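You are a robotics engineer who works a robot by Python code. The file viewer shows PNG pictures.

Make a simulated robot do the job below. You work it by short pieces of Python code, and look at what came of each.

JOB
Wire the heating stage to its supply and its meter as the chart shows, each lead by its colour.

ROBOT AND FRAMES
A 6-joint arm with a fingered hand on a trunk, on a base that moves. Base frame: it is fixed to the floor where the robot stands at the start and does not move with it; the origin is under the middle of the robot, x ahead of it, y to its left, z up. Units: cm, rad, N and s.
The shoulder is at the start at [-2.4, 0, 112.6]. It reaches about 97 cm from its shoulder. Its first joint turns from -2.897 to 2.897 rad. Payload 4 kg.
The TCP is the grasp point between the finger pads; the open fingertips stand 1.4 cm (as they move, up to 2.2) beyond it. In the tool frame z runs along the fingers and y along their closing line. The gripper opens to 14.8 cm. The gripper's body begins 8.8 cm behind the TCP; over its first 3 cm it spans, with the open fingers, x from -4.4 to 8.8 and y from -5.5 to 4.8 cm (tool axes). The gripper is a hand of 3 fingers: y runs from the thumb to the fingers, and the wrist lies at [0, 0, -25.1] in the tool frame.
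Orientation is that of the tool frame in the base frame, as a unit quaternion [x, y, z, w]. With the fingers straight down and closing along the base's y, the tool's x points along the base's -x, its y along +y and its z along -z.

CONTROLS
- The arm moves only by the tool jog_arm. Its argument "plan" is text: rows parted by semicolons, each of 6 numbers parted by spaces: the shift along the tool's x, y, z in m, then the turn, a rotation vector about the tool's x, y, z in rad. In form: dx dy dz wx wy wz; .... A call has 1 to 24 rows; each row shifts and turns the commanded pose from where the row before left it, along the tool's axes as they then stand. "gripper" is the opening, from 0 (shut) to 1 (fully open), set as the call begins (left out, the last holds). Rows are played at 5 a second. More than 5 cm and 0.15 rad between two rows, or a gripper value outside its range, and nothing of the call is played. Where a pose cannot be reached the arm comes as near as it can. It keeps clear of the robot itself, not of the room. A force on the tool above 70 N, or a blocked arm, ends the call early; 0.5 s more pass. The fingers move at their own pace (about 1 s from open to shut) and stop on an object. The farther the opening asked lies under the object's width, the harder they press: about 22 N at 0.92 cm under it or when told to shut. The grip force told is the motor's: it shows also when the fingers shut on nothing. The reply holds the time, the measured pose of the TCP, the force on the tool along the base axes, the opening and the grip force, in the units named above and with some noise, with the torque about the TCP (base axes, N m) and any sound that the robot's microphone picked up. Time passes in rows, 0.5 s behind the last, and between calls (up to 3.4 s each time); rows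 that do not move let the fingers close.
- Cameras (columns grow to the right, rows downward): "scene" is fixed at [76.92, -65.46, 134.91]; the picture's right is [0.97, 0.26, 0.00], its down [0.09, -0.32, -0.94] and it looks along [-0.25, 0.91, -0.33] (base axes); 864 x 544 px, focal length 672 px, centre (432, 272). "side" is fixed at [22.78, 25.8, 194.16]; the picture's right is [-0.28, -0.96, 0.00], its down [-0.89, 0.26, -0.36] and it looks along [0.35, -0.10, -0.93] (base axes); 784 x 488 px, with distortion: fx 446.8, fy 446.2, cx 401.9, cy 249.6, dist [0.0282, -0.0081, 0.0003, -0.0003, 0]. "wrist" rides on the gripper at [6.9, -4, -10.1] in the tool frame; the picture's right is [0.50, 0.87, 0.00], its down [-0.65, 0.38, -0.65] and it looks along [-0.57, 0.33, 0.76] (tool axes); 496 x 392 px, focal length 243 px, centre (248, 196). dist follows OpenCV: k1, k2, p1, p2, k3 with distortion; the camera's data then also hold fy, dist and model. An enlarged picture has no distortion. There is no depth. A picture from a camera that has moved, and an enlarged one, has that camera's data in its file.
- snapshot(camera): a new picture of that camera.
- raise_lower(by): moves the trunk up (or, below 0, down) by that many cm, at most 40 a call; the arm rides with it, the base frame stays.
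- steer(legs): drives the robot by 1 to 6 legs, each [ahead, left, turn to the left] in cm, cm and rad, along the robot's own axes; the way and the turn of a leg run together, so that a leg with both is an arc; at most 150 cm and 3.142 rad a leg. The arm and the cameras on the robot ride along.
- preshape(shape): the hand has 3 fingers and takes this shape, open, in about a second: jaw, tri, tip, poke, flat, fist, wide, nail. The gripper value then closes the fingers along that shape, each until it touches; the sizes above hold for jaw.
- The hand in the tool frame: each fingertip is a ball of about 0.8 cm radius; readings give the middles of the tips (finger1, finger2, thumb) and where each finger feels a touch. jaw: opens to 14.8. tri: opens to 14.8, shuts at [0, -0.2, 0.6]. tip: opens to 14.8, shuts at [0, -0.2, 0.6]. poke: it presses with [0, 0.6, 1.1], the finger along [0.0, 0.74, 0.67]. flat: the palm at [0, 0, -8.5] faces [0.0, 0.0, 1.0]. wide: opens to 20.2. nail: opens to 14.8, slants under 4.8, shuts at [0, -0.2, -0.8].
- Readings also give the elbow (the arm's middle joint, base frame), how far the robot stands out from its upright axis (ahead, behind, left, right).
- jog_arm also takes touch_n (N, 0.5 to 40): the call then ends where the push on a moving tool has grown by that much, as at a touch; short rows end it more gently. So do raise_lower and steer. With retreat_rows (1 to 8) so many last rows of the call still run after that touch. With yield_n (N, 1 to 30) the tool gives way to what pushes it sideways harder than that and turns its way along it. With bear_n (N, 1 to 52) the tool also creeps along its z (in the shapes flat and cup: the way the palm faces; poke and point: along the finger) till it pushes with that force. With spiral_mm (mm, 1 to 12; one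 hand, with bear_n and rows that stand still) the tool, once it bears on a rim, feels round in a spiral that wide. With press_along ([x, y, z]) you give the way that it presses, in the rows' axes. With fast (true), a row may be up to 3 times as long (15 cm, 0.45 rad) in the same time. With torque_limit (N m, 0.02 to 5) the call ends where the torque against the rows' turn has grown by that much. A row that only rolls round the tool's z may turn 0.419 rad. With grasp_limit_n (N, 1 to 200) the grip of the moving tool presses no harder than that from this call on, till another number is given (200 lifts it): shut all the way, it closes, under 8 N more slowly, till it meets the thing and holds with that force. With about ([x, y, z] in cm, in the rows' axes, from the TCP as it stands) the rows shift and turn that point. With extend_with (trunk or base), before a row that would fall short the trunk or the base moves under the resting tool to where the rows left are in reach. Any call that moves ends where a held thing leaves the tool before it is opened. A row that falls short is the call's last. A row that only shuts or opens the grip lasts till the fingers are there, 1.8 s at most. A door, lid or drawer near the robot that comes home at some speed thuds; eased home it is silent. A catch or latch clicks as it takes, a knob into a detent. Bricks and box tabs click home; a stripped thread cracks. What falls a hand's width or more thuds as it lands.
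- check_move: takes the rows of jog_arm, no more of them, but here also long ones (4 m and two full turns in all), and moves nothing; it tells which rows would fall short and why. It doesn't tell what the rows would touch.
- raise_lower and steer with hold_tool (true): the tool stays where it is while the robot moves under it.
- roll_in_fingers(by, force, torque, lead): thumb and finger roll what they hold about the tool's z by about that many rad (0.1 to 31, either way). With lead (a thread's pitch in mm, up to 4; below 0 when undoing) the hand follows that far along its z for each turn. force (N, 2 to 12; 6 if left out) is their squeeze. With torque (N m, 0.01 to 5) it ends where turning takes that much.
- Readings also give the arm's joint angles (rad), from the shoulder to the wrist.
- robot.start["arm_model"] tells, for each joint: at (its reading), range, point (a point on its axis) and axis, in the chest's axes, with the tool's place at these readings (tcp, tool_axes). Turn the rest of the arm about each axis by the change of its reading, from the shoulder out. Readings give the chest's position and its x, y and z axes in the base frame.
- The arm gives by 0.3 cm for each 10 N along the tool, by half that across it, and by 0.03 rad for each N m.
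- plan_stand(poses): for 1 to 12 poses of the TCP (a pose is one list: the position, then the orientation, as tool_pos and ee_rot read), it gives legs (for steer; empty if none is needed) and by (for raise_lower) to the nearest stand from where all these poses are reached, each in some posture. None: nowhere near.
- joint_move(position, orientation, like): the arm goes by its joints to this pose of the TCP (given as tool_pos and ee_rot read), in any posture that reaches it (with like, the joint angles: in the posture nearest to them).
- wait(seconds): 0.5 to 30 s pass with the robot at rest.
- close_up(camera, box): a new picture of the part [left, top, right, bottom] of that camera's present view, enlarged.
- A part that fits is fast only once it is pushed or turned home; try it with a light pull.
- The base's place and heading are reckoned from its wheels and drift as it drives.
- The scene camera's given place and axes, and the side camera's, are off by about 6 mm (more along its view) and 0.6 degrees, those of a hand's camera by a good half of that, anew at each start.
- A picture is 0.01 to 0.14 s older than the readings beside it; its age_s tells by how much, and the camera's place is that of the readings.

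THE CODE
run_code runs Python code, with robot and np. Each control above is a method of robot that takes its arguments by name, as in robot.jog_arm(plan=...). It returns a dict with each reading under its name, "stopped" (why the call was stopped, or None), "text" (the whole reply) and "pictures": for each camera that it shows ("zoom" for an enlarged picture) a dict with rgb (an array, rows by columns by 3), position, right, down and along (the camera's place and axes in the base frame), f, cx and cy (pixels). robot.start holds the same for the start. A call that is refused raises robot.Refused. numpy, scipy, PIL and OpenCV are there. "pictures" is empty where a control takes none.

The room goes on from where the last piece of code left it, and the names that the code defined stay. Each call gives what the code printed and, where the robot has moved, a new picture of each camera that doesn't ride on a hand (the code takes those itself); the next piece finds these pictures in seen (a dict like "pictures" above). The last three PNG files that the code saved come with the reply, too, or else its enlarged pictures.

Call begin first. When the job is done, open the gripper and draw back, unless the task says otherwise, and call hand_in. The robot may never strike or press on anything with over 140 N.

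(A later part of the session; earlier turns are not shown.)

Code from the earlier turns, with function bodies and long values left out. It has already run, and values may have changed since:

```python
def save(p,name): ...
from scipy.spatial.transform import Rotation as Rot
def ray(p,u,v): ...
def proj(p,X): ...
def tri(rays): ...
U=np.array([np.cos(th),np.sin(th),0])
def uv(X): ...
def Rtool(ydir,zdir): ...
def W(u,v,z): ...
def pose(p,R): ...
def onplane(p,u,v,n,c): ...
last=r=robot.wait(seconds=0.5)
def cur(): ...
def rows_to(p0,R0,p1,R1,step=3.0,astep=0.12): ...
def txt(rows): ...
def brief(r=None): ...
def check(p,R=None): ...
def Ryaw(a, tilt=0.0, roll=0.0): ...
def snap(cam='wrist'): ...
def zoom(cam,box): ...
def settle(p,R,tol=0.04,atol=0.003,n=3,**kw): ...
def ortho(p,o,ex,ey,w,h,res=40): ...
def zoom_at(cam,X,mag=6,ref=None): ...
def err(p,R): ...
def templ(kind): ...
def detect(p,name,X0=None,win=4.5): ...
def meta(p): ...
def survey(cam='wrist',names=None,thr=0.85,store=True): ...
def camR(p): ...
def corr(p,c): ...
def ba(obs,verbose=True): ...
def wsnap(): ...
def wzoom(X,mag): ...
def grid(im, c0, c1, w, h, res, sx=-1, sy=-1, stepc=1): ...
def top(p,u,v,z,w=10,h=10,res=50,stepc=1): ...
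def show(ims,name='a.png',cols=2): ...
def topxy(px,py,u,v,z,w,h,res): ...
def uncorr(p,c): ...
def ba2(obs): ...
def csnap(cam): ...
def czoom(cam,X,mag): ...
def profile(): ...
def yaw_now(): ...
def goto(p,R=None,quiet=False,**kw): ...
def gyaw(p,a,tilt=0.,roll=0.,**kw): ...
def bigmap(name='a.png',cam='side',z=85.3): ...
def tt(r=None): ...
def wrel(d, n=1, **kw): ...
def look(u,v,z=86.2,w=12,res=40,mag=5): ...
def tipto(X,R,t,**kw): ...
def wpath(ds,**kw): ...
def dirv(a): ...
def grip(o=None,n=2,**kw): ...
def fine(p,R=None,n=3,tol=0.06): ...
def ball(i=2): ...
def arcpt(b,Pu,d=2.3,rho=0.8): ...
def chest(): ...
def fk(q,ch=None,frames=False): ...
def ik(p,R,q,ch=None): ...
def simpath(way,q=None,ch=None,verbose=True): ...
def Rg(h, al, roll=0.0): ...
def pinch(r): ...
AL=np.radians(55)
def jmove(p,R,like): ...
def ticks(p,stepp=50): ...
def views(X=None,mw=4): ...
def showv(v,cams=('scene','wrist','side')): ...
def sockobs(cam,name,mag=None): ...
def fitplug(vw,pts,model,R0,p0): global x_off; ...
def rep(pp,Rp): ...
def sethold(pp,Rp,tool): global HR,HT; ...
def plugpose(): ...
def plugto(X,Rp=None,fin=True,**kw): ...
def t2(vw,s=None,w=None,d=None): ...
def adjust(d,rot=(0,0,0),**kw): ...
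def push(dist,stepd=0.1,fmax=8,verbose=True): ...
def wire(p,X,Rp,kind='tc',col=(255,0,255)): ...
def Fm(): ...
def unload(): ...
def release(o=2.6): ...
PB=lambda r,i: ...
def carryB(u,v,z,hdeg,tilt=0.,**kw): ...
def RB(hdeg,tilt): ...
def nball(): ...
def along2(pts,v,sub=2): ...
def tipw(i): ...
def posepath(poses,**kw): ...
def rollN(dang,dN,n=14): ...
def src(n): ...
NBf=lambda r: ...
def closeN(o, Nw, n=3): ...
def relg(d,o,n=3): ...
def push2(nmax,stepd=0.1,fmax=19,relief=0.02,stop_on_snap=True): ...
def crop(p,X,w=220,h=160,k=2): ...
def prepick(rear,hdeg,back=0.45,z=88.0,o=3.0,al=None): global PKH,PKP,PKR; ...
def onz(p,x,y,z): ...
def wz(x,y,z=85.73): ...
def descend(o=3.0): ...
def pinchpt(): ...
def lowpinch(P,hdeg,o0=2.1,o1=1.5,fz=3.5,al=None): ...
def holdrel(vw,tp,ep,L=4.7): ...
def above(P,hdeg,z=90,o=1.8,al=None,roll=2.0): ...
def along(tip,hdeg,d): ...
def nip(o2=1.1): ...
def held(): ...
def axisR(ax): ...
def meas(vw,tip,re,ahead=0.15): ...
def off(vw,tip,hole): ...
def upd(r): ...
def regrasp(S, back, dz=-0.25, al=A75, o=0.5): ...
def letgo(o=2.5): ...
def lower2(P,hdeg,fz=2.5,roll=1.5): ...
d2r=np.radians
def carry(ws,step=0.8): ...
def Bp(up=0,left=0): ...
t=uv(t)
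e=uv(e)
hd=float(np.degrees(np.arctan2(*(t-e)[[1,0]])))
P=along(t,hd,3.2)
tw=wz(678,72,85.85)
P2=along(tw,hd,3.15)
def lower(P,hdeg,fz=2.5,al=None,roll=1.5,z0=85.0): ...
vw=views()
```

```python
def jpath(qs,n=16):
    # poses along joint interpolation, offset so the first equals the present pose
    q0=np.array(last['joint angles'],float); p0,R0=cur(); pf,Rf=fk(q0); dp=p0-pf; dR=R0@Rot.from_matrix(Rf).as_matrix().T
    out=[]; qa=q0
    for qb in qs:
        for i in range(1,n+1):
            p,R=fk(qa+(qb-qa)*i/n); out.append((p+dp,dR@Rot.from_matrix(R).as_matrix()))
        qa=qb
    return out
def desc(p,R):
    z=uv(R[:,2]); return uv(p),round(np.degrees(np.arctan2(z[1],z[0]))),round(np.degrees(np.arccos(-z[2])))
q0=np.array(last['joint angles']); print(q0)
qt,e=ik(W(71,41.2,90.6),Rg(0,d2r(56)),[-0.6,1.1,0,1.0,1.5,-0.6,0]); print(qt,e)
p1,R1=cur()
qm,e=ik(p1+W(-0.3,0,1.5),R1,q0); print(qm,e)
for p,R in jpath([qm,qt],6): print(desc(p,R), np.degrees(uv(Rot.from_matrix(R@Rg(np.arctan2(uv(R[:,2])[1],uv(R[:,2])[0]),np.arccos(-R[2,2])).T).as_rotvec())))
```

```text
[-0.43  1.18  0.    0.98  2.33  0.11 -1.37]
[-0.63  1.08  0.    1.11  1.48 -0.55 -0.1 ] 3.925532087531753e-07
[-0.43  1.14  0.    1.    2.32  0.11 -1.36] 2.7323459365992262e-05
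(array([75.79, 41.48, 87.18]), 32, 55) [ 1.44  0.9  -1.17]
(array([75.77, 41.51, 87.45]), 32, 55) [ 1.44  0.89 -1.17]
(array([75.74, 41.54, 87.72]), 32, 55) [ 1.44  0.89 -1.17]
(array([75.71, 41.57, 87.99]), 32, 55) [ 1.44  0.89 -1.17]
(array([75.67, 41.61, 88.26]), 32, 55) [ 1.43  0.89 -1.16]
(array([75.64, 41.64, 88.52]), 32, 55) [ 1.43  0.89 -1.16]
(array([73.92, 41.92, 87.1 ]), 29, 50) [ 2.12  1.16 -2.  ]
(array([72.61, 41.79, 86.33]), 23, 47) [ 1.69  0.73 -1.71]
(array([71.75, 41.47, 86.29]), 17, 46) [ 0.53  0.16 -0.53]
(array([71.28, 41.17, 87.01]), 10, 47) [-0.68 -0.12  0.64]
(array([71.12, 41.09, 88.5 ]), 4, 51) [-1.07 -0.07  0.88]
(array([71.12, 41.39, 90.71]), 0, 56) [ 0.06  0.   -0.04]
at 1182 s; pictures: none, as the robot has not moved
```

```python
pa=W(73.5,40.3,90.5)
qa,ok=simpath([(pa,R1)])
def through(qa,pa,q6):
    q=qa.copy(); q[5]=q6
    for it in range(30):
        p,R,Jp,Ja=fk(q,None,True); J=np.cross(Ja[:3],p-Jp[:3]).T; q[[0,1,3]]+=np.linalg.solve(J,pa-p)
    return q,fk(q)
print(qa)
for q6 in (0.05,0,-0.1,-0.25):
    q,(p,R)=through(qa,pa,q6); print(q,desc(p,R))
```

```text
[73.5 40.3 90.5] q [-0.43  1.04  1.17  2.61  0.16 -1.65] maxstep 0.18 min|q6| 0.14 
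[-0.43  1.04  0.    1.17  2.61  0.16 -1.65]
[-0.45  1.03  0.    1.14  2.61  0.05 -1.65] (array([73.5, 40.3, 90.5]), 29, 52)
[-0.45  1.04  0.    1.12  2.61  0.   -1.65] (array([73.5, 40.3, 90.5]), 28, 51)
[-0.47  1.04  0.    1.07  2.61 -0.1  -1.65] (array([73.5, 40.3, 90.5]), 25, 48)
[-0.49  1.06  0.    0.99  2.61 -0.25 -1.65] (array([73.5, 40.3, 90.5]), 21, 44)
at 1182 s; pictures: none, as the robot has not moved
```

```python
nip()
r=wrel((-0.6,-0.3,1.2),5); tt(); print(last['joint angles'])
if held() and carry([(pa,R1)],step=0.5):
    qa=np.array(last['joint angles']); print(qa)
    ps_=[]
    for q6 in np.linspace(qa[5]-0.04,-0.25,10):
        q,(p,R)=through(qa,pa,q6); ps_.append((pa,Rot.from_matrix(R).as_matrix()))
    posepath(ps_); tt(); print(last['joint angles'])
    if last['joint angles'][5]<0 and held():
        w=[(W(71.3,41.4,90.4),Rg(0,d2r(57)))]
        if simpath(w)[1]: carry(w,step=0.4)
    print(last['joint angles'])
vw=views(); showv(vw)
```

```text
uvz [75.72 41.33 86.77] F [ 0.71 -0.63  0.4 ] | wrist_torque: [0.01, -0.03, 0.01] | opening: 1.51 | finger_force: 1.2 | fingertips: [[1.1, 0.61, 0.55], [-1.14, 0.73, 0.62], [-0.04, -1.57, 0.52]] | touch: [-, [-0.91, 0.28, 0.6], [-0.39, -1.09, 0.81]]
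    [array([76.72, 41.92, 87.49]), array([76.45, 40.4 , 85.87]), array([74.98, 42.48, 85.84])]
uvz [75.76 41.24 87.34] F [-0.48  0.01 -0.12] | wrist_torque: [0.0, -0.01, -0.03] | opening: 1.49 | finger_force: 4.5 | fingertips: [[0.97, 0.59, 0.26], [-1.11, 0.86, 0.51], [0.03, -1.45, 0.44]] | touch: [-, [-0.86, 0.18, 0.62], [-0.43, -0.85, 0.64]]
uvz [75.24 41.06 88.44] F [-0.96 -1.22  0.  ] | wrist_torque: [-0.02, -0.02, -0.02] | opening: 1.49 | finger_force: 3.9 | fingertips: [[0.82, 0.42, 0.35], [-1.11, 0.86, 0.51], [0.03, -1.45, 0.44]] | touch: [-, [-0.92, 0.13, 0.62], [-0.36, -0.95, 0.63]]
[-0.428, 1.126, 0.0, 1.038, 2.384, 0.12, -1.424]
uvz [73.5  40.18 90.56] F [ 1.05 -0.34 -0.1 ] | wrist_torque: [-0.01, -0.01, -0.01] | opening: 1.44 | finger_force: 3.9 | fingertips: [[0.82, 0.42, 0.35], [-1.23, 0.67, 0.54], [0.03, -1.45, 0.44]] | touch: [-, [-1.0, 0.11, 0.62], [-0.41, -0.98, 0.6]]
[-0.43  1.03  0.    1.18  2.6   0.16 -1.64]
uvz [73.34 40.32 90.37] F [ 0.3  0.2 -0.1] | wrist_torque: [0.0, -0.02, 0.0] | opening: 1.44 | finger_force: 4.2 | fingertips: [[0.82, 0.42, 0.35], [-1.23, 0.67, 0.54], [0.03, -1.45, 0.44]] | touch: [-, [-1.01, 0.1, 0.55], [-0.39, -0.95, 0.66]]
[-0.492, 1.063, 0.0, 0.995, 2.595, -0.248, -1.637]
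[71.3 41.4 90.4] q [-0.63  1.09  1.1   1.45 -0.56 -0.07] maxstep 0.47 min|q6| 0.24 
uvz [71.29 41.5  90.34] F [ 0.03  0.32 -1.1 ] | wrist_torque: [0.01, -0.01, 0.01] | opening: 1.44 | finger_force: 4.2 | fingertips: [[0.82, 0.42, 0.35], [-1.13, 0.71, 0.56], [-0.04, -1.57, 0.52]] | touch: [-, [-1.0, 0.11, 0.65], [-0.38, -0.99, 0.65]]
[-0.635, 1.098, 0.0, 1.086, 1.464, -0.567, -0.091]
at 1193 s; pictures: scene, side, a.png, b.png, c.png
```

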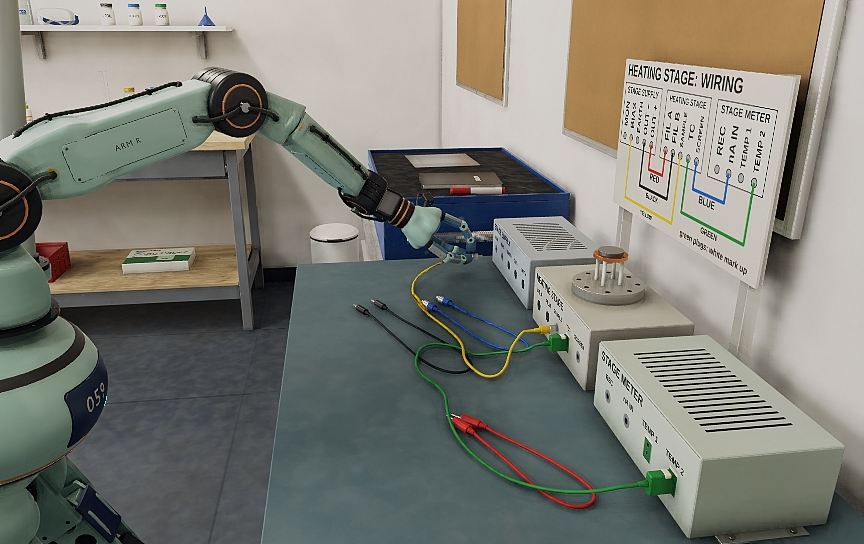

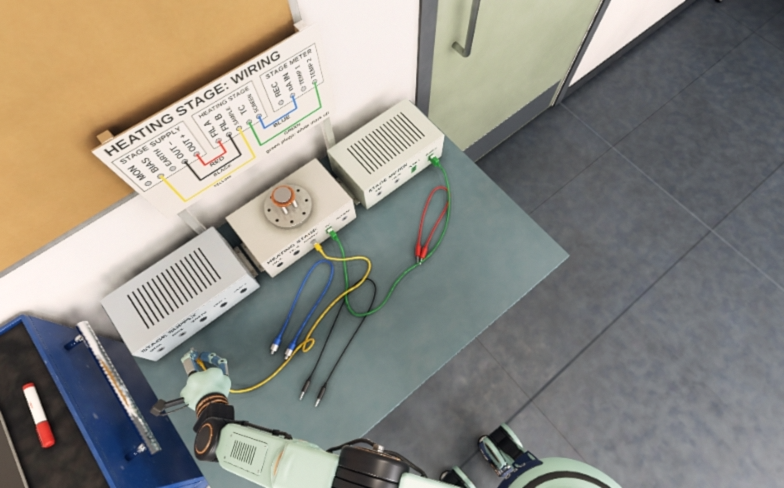

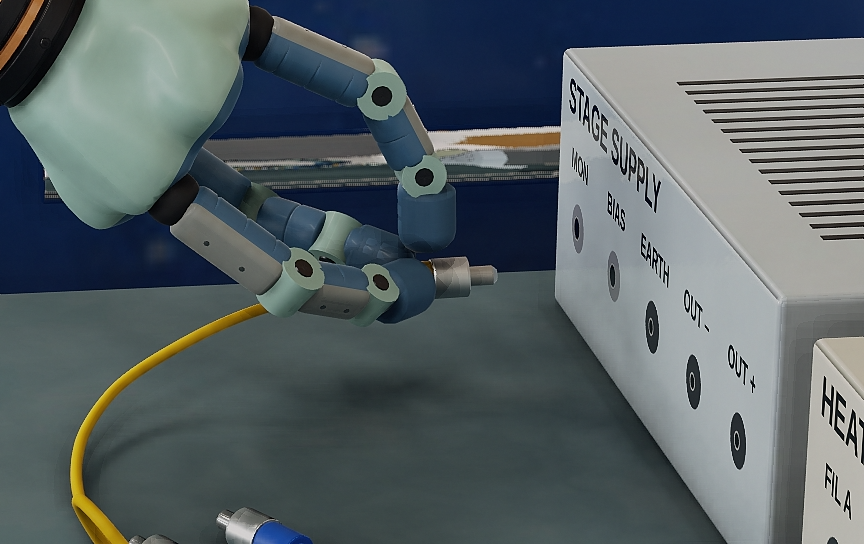

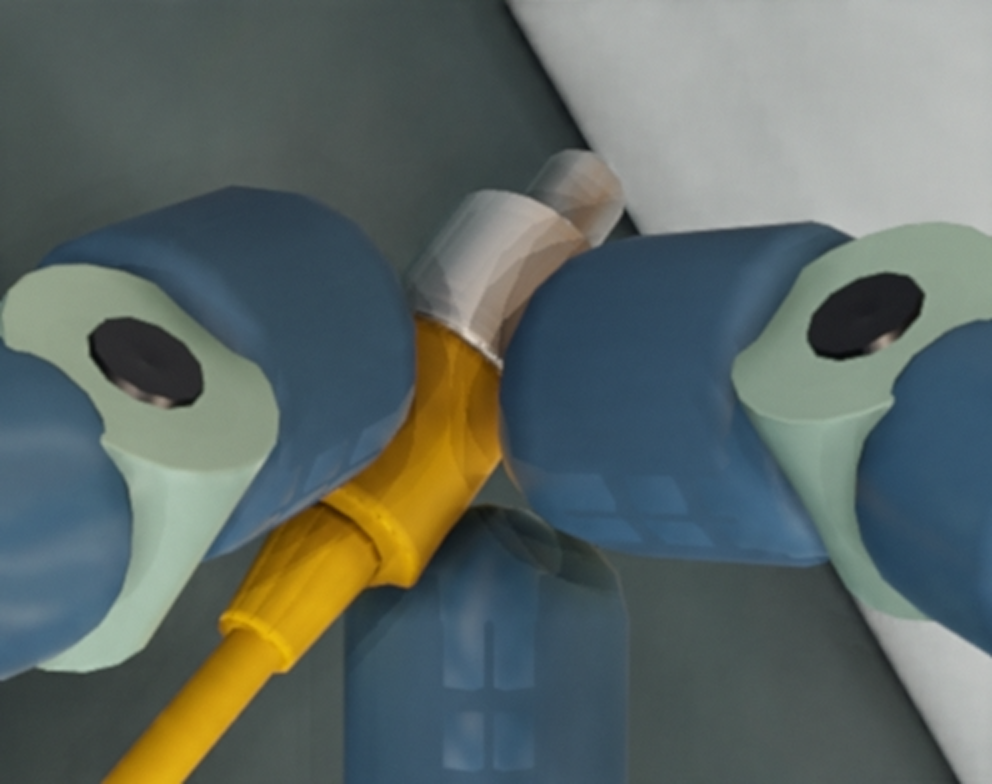

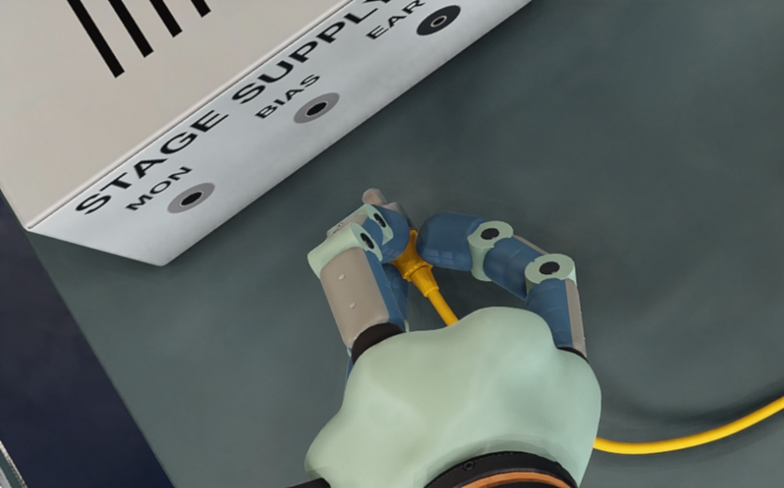

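```python
meas(vw,dict(s=(493,275),w=(585,183),d=(371,195)),dict(w=(256,642),d=(432,290)))
S=W(79.17,41.5,88.93)
plugto(S-2.5*U,Bp(-1),step=0.4,astep=0.03,fin=False)
grip(0.78,3); tt()
plugto(S-0.7*U,Bp(-1),step=0.3,astep=0.02)
tt(); rep(*plugpose()); print(last['joint angles'])
vw=views(S-1.5*U); showv(vw)
```

```text
tip [74.82 41.43 89.13] [0.14, 0.15, 0.18] re [70.32 41.36 88.6 ] [0.01, 0.01] L 4.53
tip [74.97 41.43 89.14] rot(u,v,z) deg [-0.   -6.63  0.78]
uvz [73.28 41.66 90.61] F(uvz) [-0.22 -0.01  0.6 ] open 1.44 ff 4.2 stop None
uvz [73.27 41.65 90.61] F [-0.29 -0.01 -0.06] | wrist_torque: [0.02, 0.01, -0.04] | opening: 1.36 | finger_force: 7.4 | fingertips: [[0.4, 0.19, 0.06], [-0.97, 0.72, 0.51], [0.01, -1.4, 0.52]] | touch: [-, [-0.85, 0.17, 0.63], [-0.37, -0.88, 0.6]]
uvz [75.12 41.63 90.68] F(uvz) [ 0.71 -0.63 -0.4 ] open 1.32 ff 5.6 stop None
uvz [74.88 41.68 90.55] F [-0.13 -0.05  0.  ] | wrist_torque: [0.0, 0.01, -0.01] | opening: 1.27 | finger_force: 5.4 | fingertips: [[0.57, 0.35, 0.17], [-1.15, 0.76, 0.52], [0.07, -1.33, 0.48]] | touch: [-, [-1.07, 0.08, 0.74], [-0.38, -0.87, 0.85]]
tip [78.37 41.56 88.89] rot(u,v,z) deg [ 0.24  0.8  -0.01]
[-0.599, 1.216, 0.0, 0.728, 2.077, -0.579, -0.742]
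at 1199 s; pictures: scene, side, a.png, b.png, c.png
```

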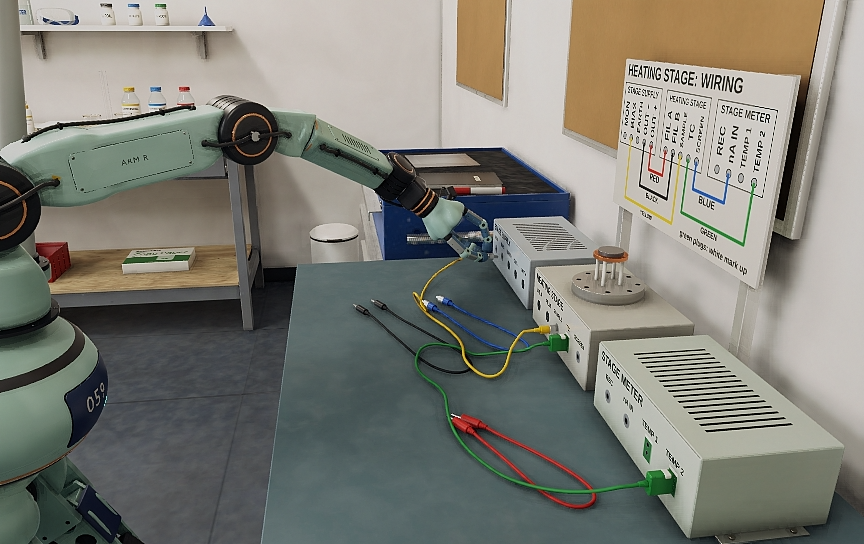

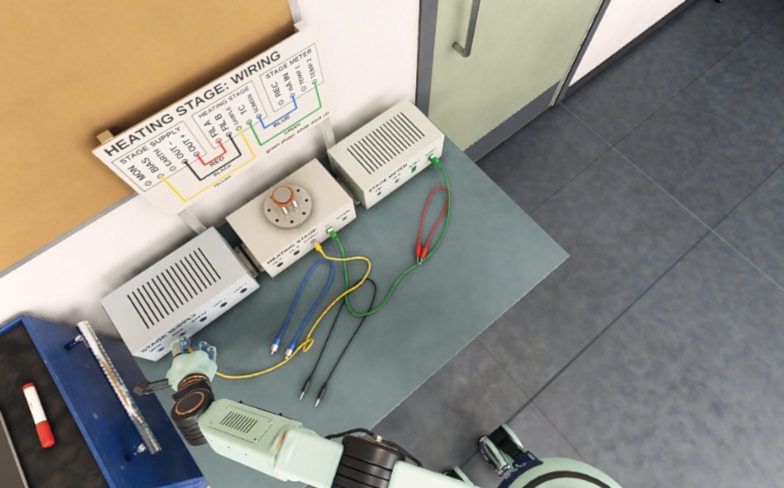

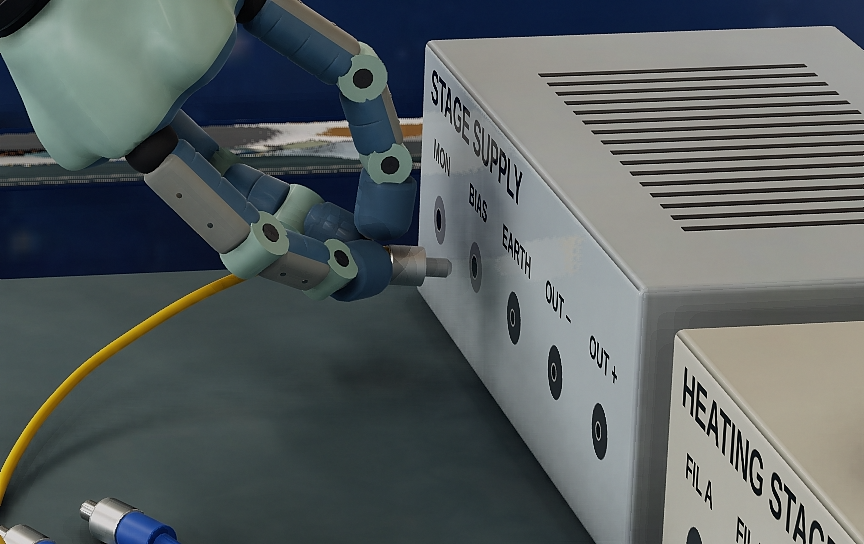

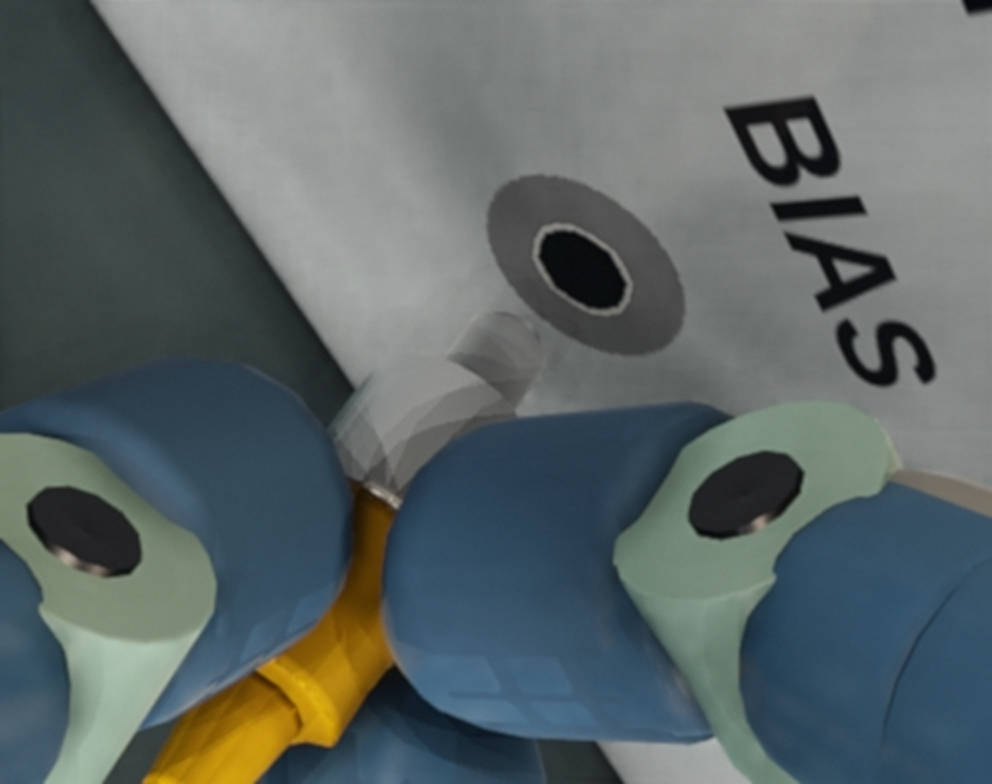

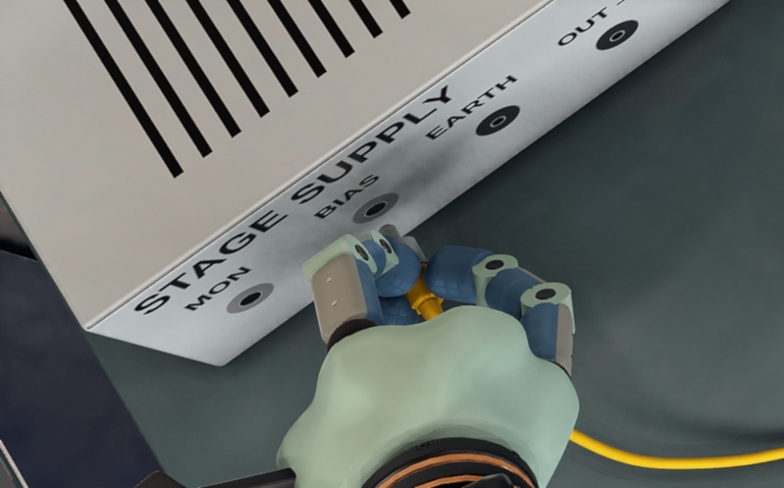

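```python
d=off(vw,dict(s=(448,268),w=(505,345)),dict(s=(475,267),w=(583,270)))
t=t2(vw,s=(448,268),w=(505,345))[0]; sethold(t+0.15*U,Bp(-5),vw['tool'])
X,Rp=plugpose()
plugto(X+W(d[0]-0.45,d[1],d[2]),Bp(-2),step=0.2,astep=0.02,fin=False)
vw=views(S-1.5*U); showv(vw,cams=('scene','wrist')); tt()
```

```text
tip [78.16 41.62 88.88] hole [79.15 41.51 88.91] off [ 0.99 -0.11  0.03]
uvz [75.35 41.64 90.5 ] F(uvz) [0.33 0.51 0.7 ] open 1.26 ff 5.0 stop None
uvz [75.35 41.64 90.5 ] F [0.33 0.51 0.7 ] | wrist_torque: [0.01, 0.03, 0.01] | opening: 1.26 | finger_force: 5.0 | fingertips: [[0.57, 0.35, 0.17], [-1.15, 0.76, 0.52], [0.07, -1.33, 0.48]] | touch: [-, [-1.04, 0.16, 0.69], [-0.42, -0.91, 0.69]]
at 1200 s; pictures: scene, side, a.png, b.png
```

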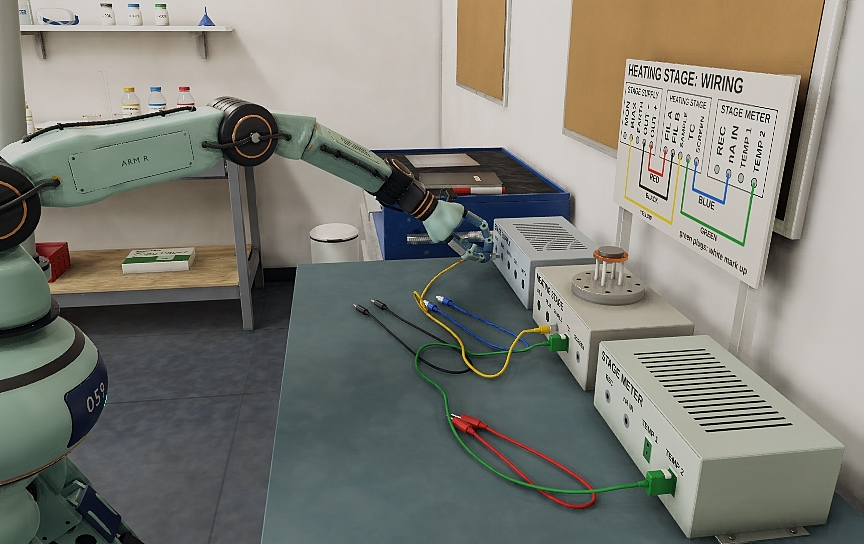

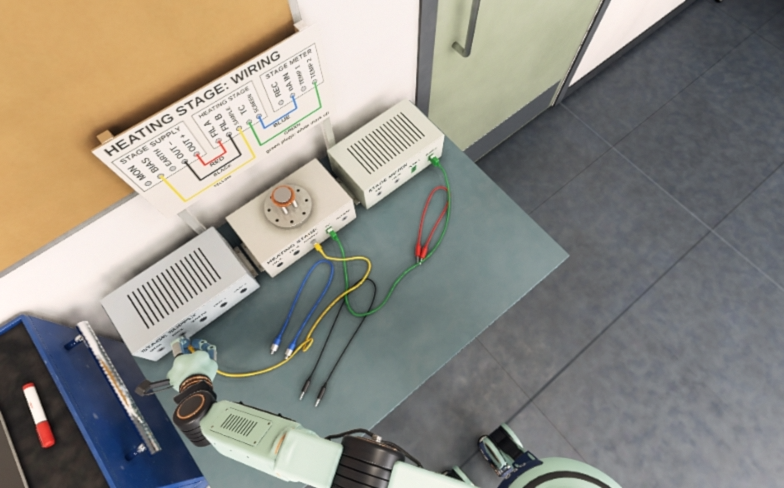

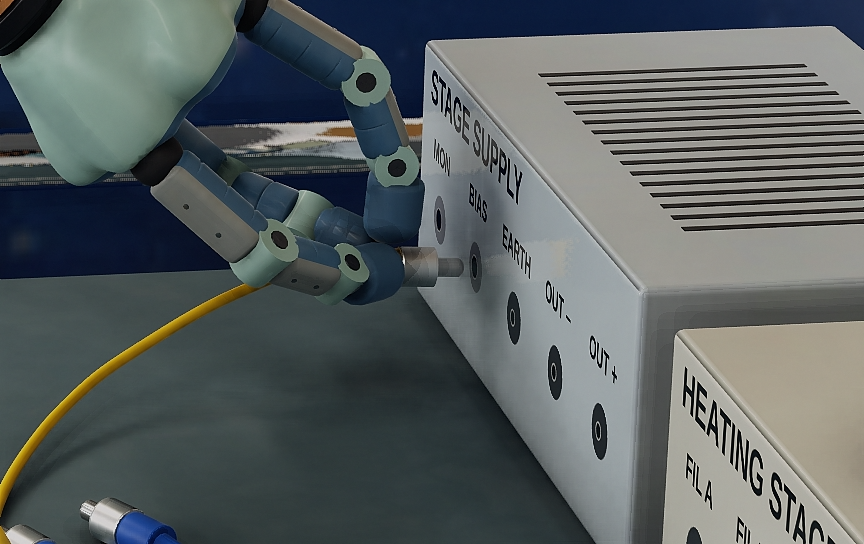

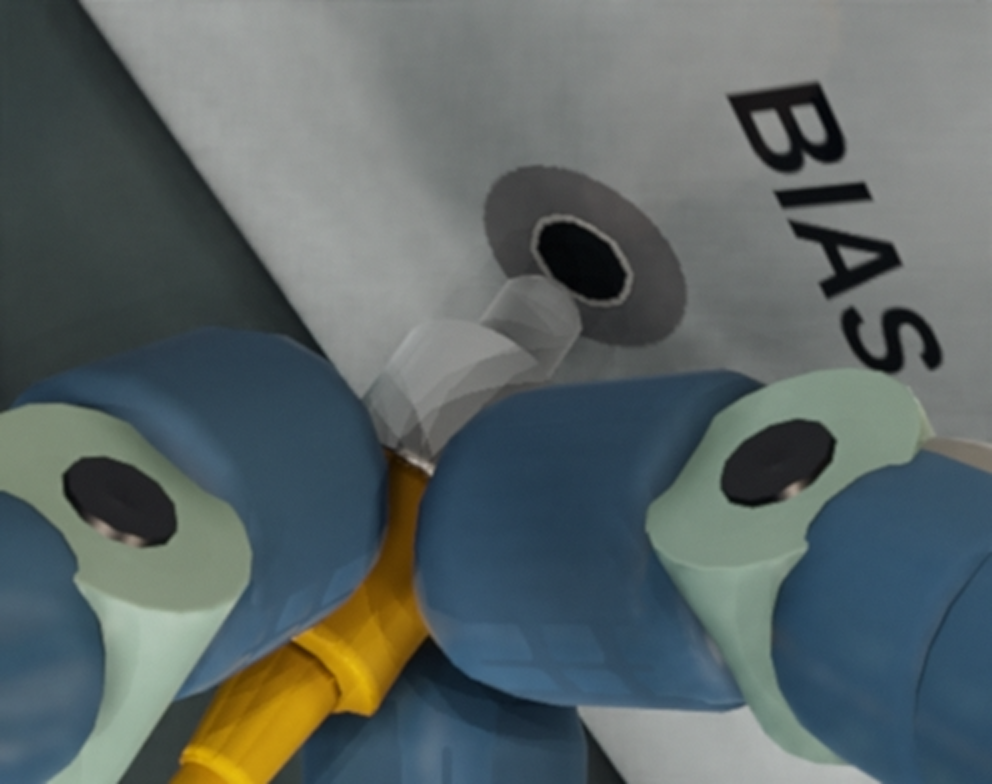

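```python
import re as _re
def touches():
    t=[l for l in last['text'].split('\n') if l.startswith('touch')]
    if not t: return [None]*3
    return eval(t[0].split(':',1)[1].replace('-,','None,').replace('-]','None]'))
def chord():
    t=touches()
    return float(np.linalg.norm(np.array(t[1])-np.array(t[2]))) if t[1] and t[2] else 0.
def push3(nmax,fmax=4.8,stepd=0.1,dz=-0.012,cmin=1.0):
    F=np.zeros(3); fm=0
    for i in range(nmax):
        p,R=cur(); d=W(stepd,np.clip(F[1]*0.03,-0.04,0.04),dz)
        r=upd(robot.jog_arm(plan=txt([np.r_[R.T@d/100,0,0,0],np.zeros(6),np.zeros(6)])))
        F=uv(np.array(r.get('mean force',r['force']))); c=chord(); ft=np.array(r['fingertips'])
        print(uv(plugpose()[0]),'F',F,'ff',r['finger_force'],'chord %.2f NF %.2f'%(c,np.linalg.norm(ft[1]-ft[2])))
        fm=max(fm,-F[0])
        if -F[0]>fmax or r['stopped'] or c<cmin or (fm>2 and -F[0]<fm-0.8): break
d=off(vw,dict(s=(460,267),w=(543,308)),dict(s=(475,267),w=(582,261)))
wrel((0.25,d[1],d[2]),2)
push3(11); tt()
vw=views(S-1.5*U); showv(vw,cams=('scene','wrist'))
```

```text
tip [78.62 41.58 88.93] hole [79.18 41.55 88.92] off [ 0.56 -0.03 -0.01]
[79.27 41.48 88.89] F [ 0.11  0.01 -0.85] ff 5.1 chord 1.14 NF 2.42
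[79.25 41.33 88.96] F [-0.05 -0.04  0.07] ff 5.4 chord 1.20 NF 2.42
[79.42 41.48 88.92] F [-0.76 -0.13  0.09] ff 5.1 chord 1.20 NF 2.42
[79.47 41.25 88.85] F [-2.49  0.17  0.08] ff 10.4 chord 1.25 NF 2.19
[79.47 41.4  89.02] F [-3.18 -0.28  0.41] ff 8.8 chord 1.14 NF 2.19
[79.54 41.42 88.78] F [-4.13  0.4   0.11] ff 9.5 chord 1.14 NF 2.19
[79.71 41.28 88.8 ] F [-3.78  0.29  0.94] ff 8.3 chord 1.01 NF 2.19
[79.74 41.46 88.8 ] F [-4.48 -0.23  0.65] ff 9.0 chord 1.21 NF 2.02
[79.86 41.47 88.94] F [-6.46 -0.28  0.37] ff 8.7 chord 1.11 NF 2.02
uvz [76.35 41.54 90.45] F [-6.46 -0.28  0.37] | wrist_torque: [-0.02, 0.04, 0.0] | opening: 1.18 | finger_force: 8.7 | fingertips: [[0.17, 0.09, -0.02], [-0.95, 0.59, 0.51], [0.03, -1.18, 0.5]] | touch: [-, [-0.91, 0.11, 0.56], [-0.28, -0.79, 0.69]]
at 1208 s; pictures: scene, side, a.png, b.png
```

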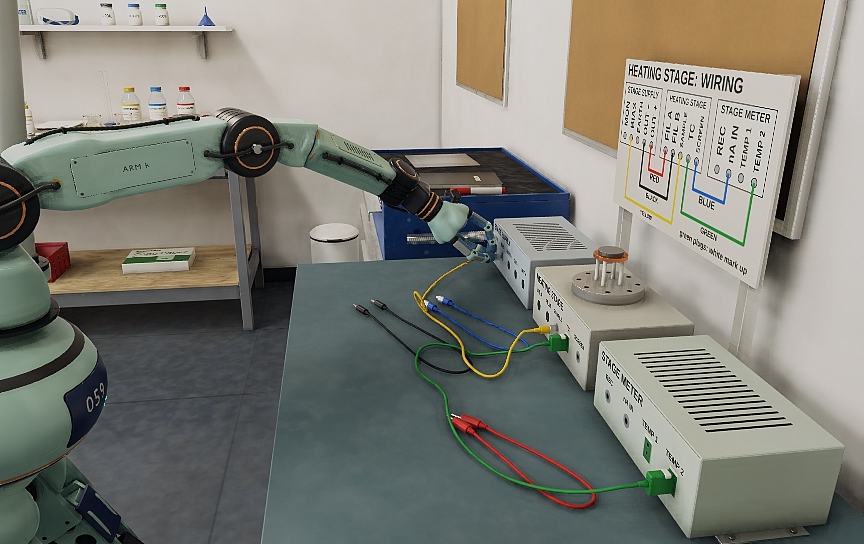

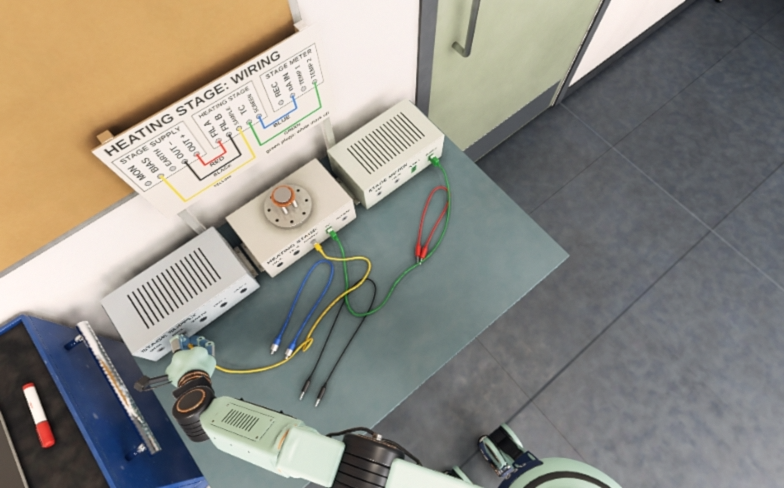

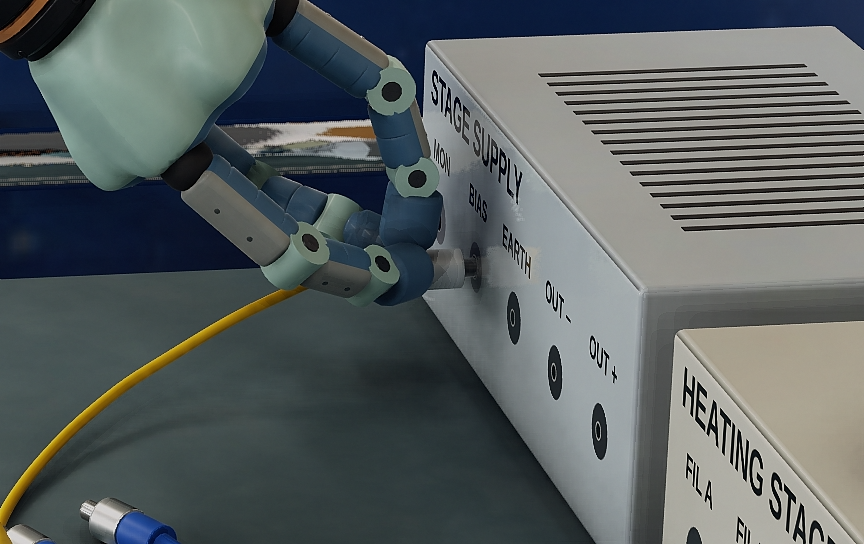

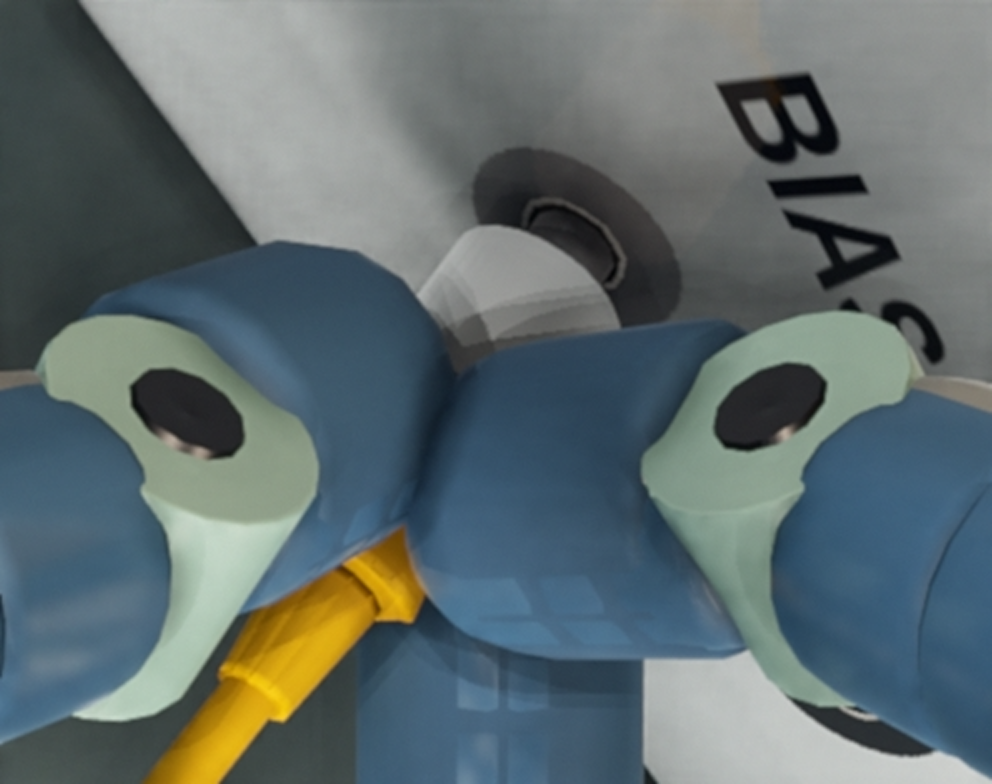

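```python
push3(4,fmax=8.5,cmin=0.9)
a=czoom('scene',S-1.5*U,6)
print(unload())
grip(2.4,3); tt()
b=czoom('scene',S-1.5*U,6)
show([crop(a,S-1.2*U,110,80,3),crop(b,S-1.2*U,110,80,3)],'c.png')
vw=views(S-1.5*U); showv(vw,cams=('scene','wrist'))
```

```text
[79.91 41.5  88.95] F [-7.72 -0.6   1.12] ff 9.4 chord 1.14 NF 2.02
[79.77 41.47 88.89] F [-7.58 -0.38  0.69] ff 9.5 chord 1.03 NF 2.02
[80.09 41.45 88.83] F [-6.34 -0.68  0.91] ff 9.6 chord 1.17 NF 2.01
[0.81 0.02 1.56]
uvz [76.59 41.4  90.45] F [ 0.54 -0.19  0.6 ] | wrist_torque: [0.02, -0.03, -0.03] | opening: 2.45 | finger_force: 0.1 | fingertips: [[1.73, 0.97, 0.64], [-1.68, 1.0, 0.59], [0.05, -2.01, 0.62]]
at 1215 s; pictures: scene, side, c.png, a.png, b.png
```

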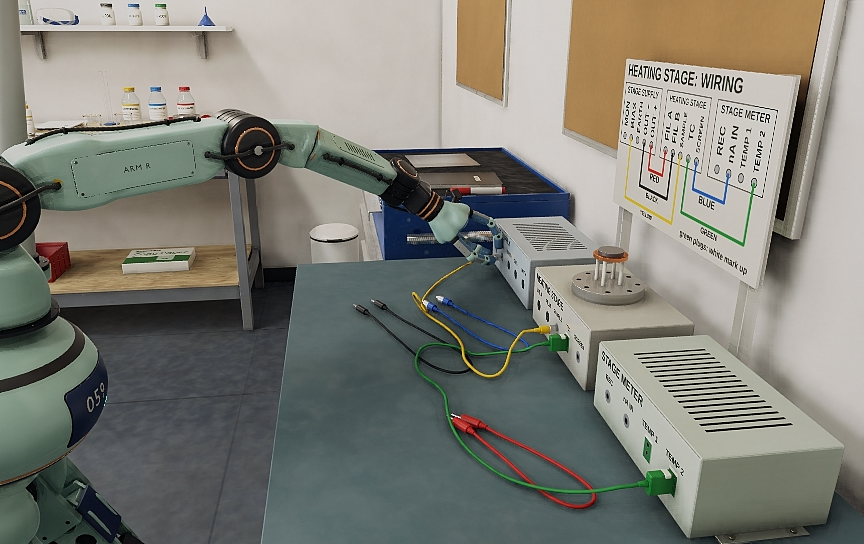

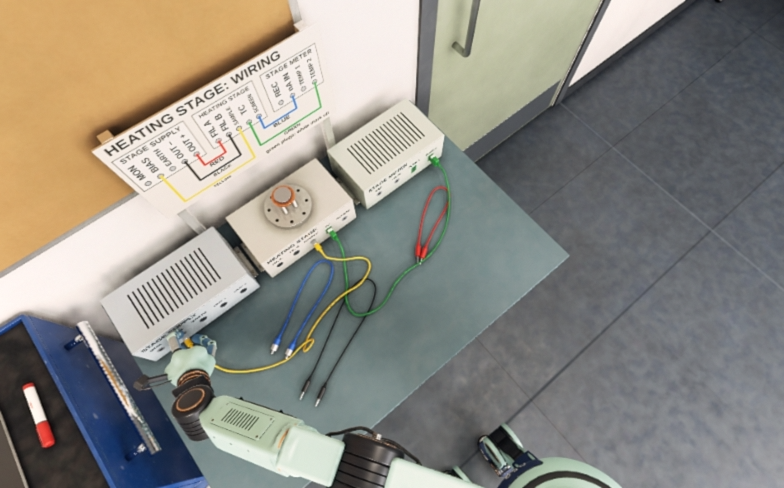

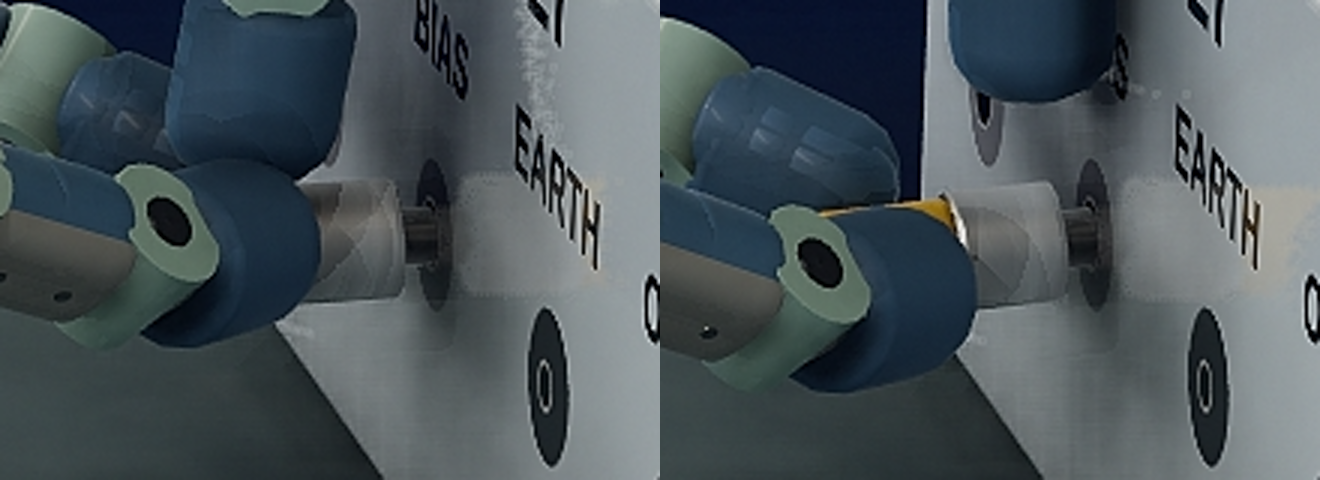

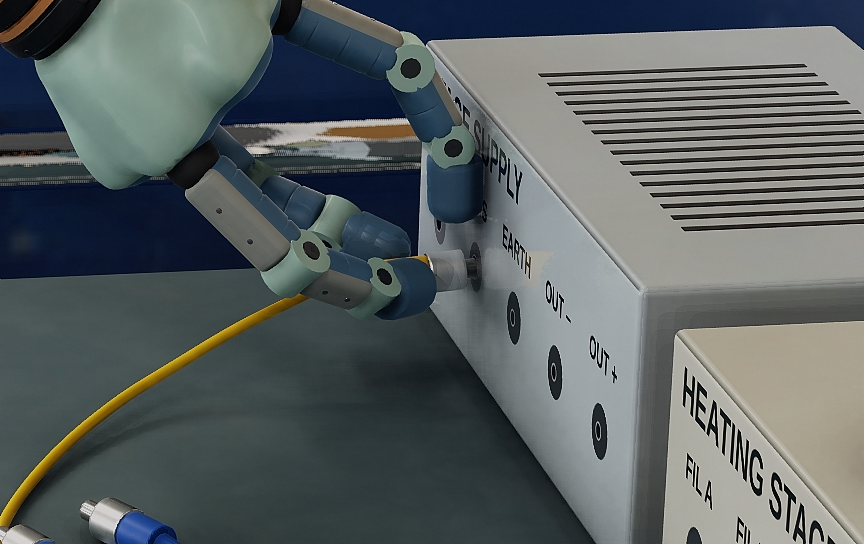

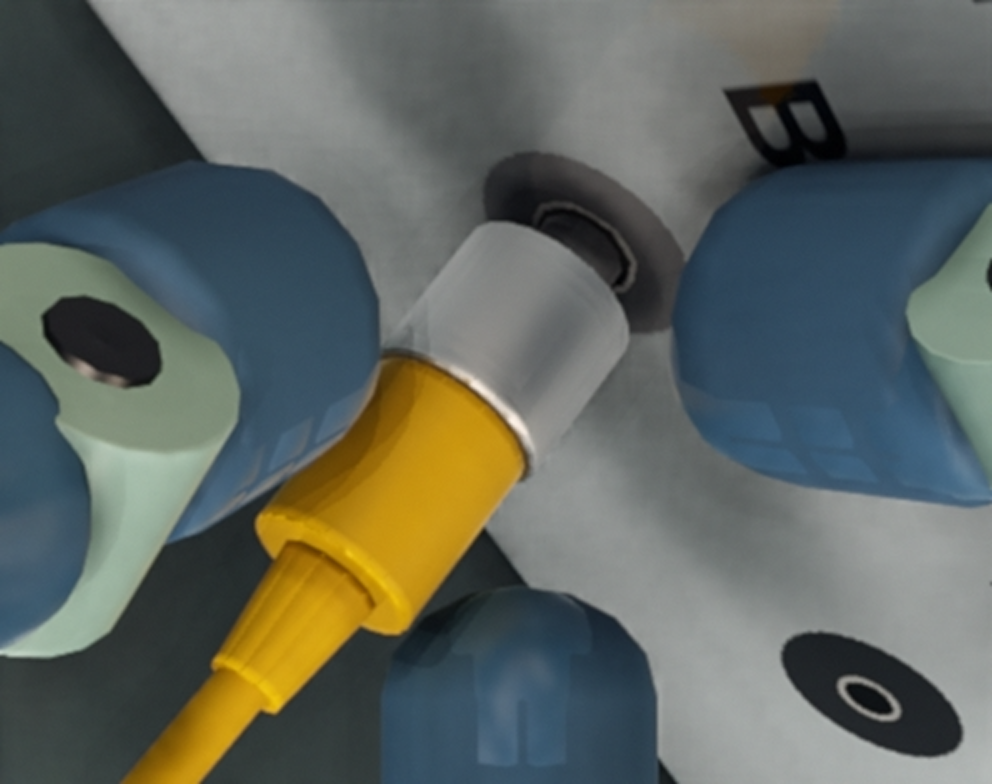

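```python
def seat(S,back,dz=-0.3,fmax=21):
    regrasp(S,back,dz=dz)
    grip(0.15,3); tt()
    F,hd=push2(26,0.1,fmax,relief=0.025,stop_on_snap=False); tt()
    return hd
hd=seat(S,2.8)
vw=views(S-1.5*U); showv(vw,cams=('scene','wrist'))
```

```text
uvz [75.95 41.55 89.56] F [ 0.91 -0.17 -0.5 ] | wrist_torque: [-0.01, 0.02, 0.0] | opening: 2.45 | finger_force: 0.1 | fingertips: [[1.73, 0.97, 0.64], [-1.68, 1.0, 0.59], [0.05, -2.01, 0.62]]
[array([77.11, 41.56, 91.3 ]), array([76.26, 39.85, 88.47]), array([76.29, 43.32, 88.48])]
   !!! stopped in row 3: the held thing left the tool; the commanded pose is now the measured one
uvz [76.02 41.45 89.56] F [ 2.85  1.06 -0.4 ] | wrist_torque: [0.0, 0.0, 0.02] | opening: 1.38 | finger_force: 20.5 | fingertips: [[0.7, 0.37, 0.3], [-1.04, 0.64, 0.33], [-0.04, -1.19, 0.53]] | touch: [[0.26, 0.16, 0.33], [-0.72, 0.24, 0.39], [-0.13, -0.81, 0.48]]
[array([76.52, 41.47, 90.24]), array([76.18, 40.37, 88.91]), array([76.36, 42.46, 88.81])]
uvz [76.02 41.45 89.55] F [3.18 0.32 0.33] | wrist_torque: [-0.02, -0.01, 0.03] | opening: 1.37 | finger_force: 21.7 | fingertips: [[0.7, 0.37, 0.3], [-1.04, 0.64, 0.33], [-0.04, -1.19, 0.53]] | touch: [[0.28, 0.18, 0.47], [-0.66, 0.31, 0.46], [-0.12, -0.84, 0.49]]
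[79.85 41.44 89.47] F [0.69 0.01 0.38] ff 15.9  
[79.86 41.44 89.48] F [ 0.65 -0.52 -0.1 ] ff 15.6  
[79.91 41.61 89.42] F [-3.12 -0.41  1.7 ] ff 22.0  
[80.08 41.55 89.44] F [-6.05 -0.68  0.26] ff 21.7  
[80.1  41.58 89.46] F [-8.73 -1.37  1.39] ff 22.0  
[80.16 41.67 89.44] F [-9.76 -0.14  0.37] ff 22.1  
[80.18 41.65 89.43] F [-10.83  -0.08   0.74] ff 21.5  
[80.27 41.58 89.54] F [-9.25 -0.89  0.73] ff 21.8  
[80.37 41.53 89.48] F [-9.52  0.12  0.1 ] ff 22.0  
   *** heard: snap
[80.43 41.57 89.49] F [-9.95 -0.7   0.09] ff 22.3 ['heard: snap'] 
[80.5  41.54 89.58] F [-11.13   0.05  -0.23] ff 21.7  
[80.5  41.54 89.58] F [-11.31  -0.03  -0.55] ff 21.7  
[80.52 41.55 89.57] F [-12.82   0.09  -0.54] ff 21.9  
[80.56 41.54 89.57] F [-17.88  -0.22   0.67] ff 21.4  
[80.62 41.56 89.46] F [-18.2   -0.59   0.39] ff 22.2  
[80.64 41.55 89.45] F [-18.58  -0.53   0.49] ff 22.4  
[80.68 41.56 89.55] F [-22.63  -1.61  -0.09] ff 21.6  
uvz [76.86 41.55 89.65] F [-22.63  -1.61  -0.09] | wrist_torque: [-0.03, 0.03, 0.02] | opening: 1.53 | finger_force: 21.6 | fingertips: [[0.49, 0.24, 0.15], [-1.1, 0.56, 0.44], [0.0, -1.18, 0.43]] | touch: [[0.18, 0.24, 0.62], [-0.91, 0.28, 0.34], [-0.13, -0.79, 0.42]]
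at 1250 s; pictures: scene, side, a.png, b.png
```

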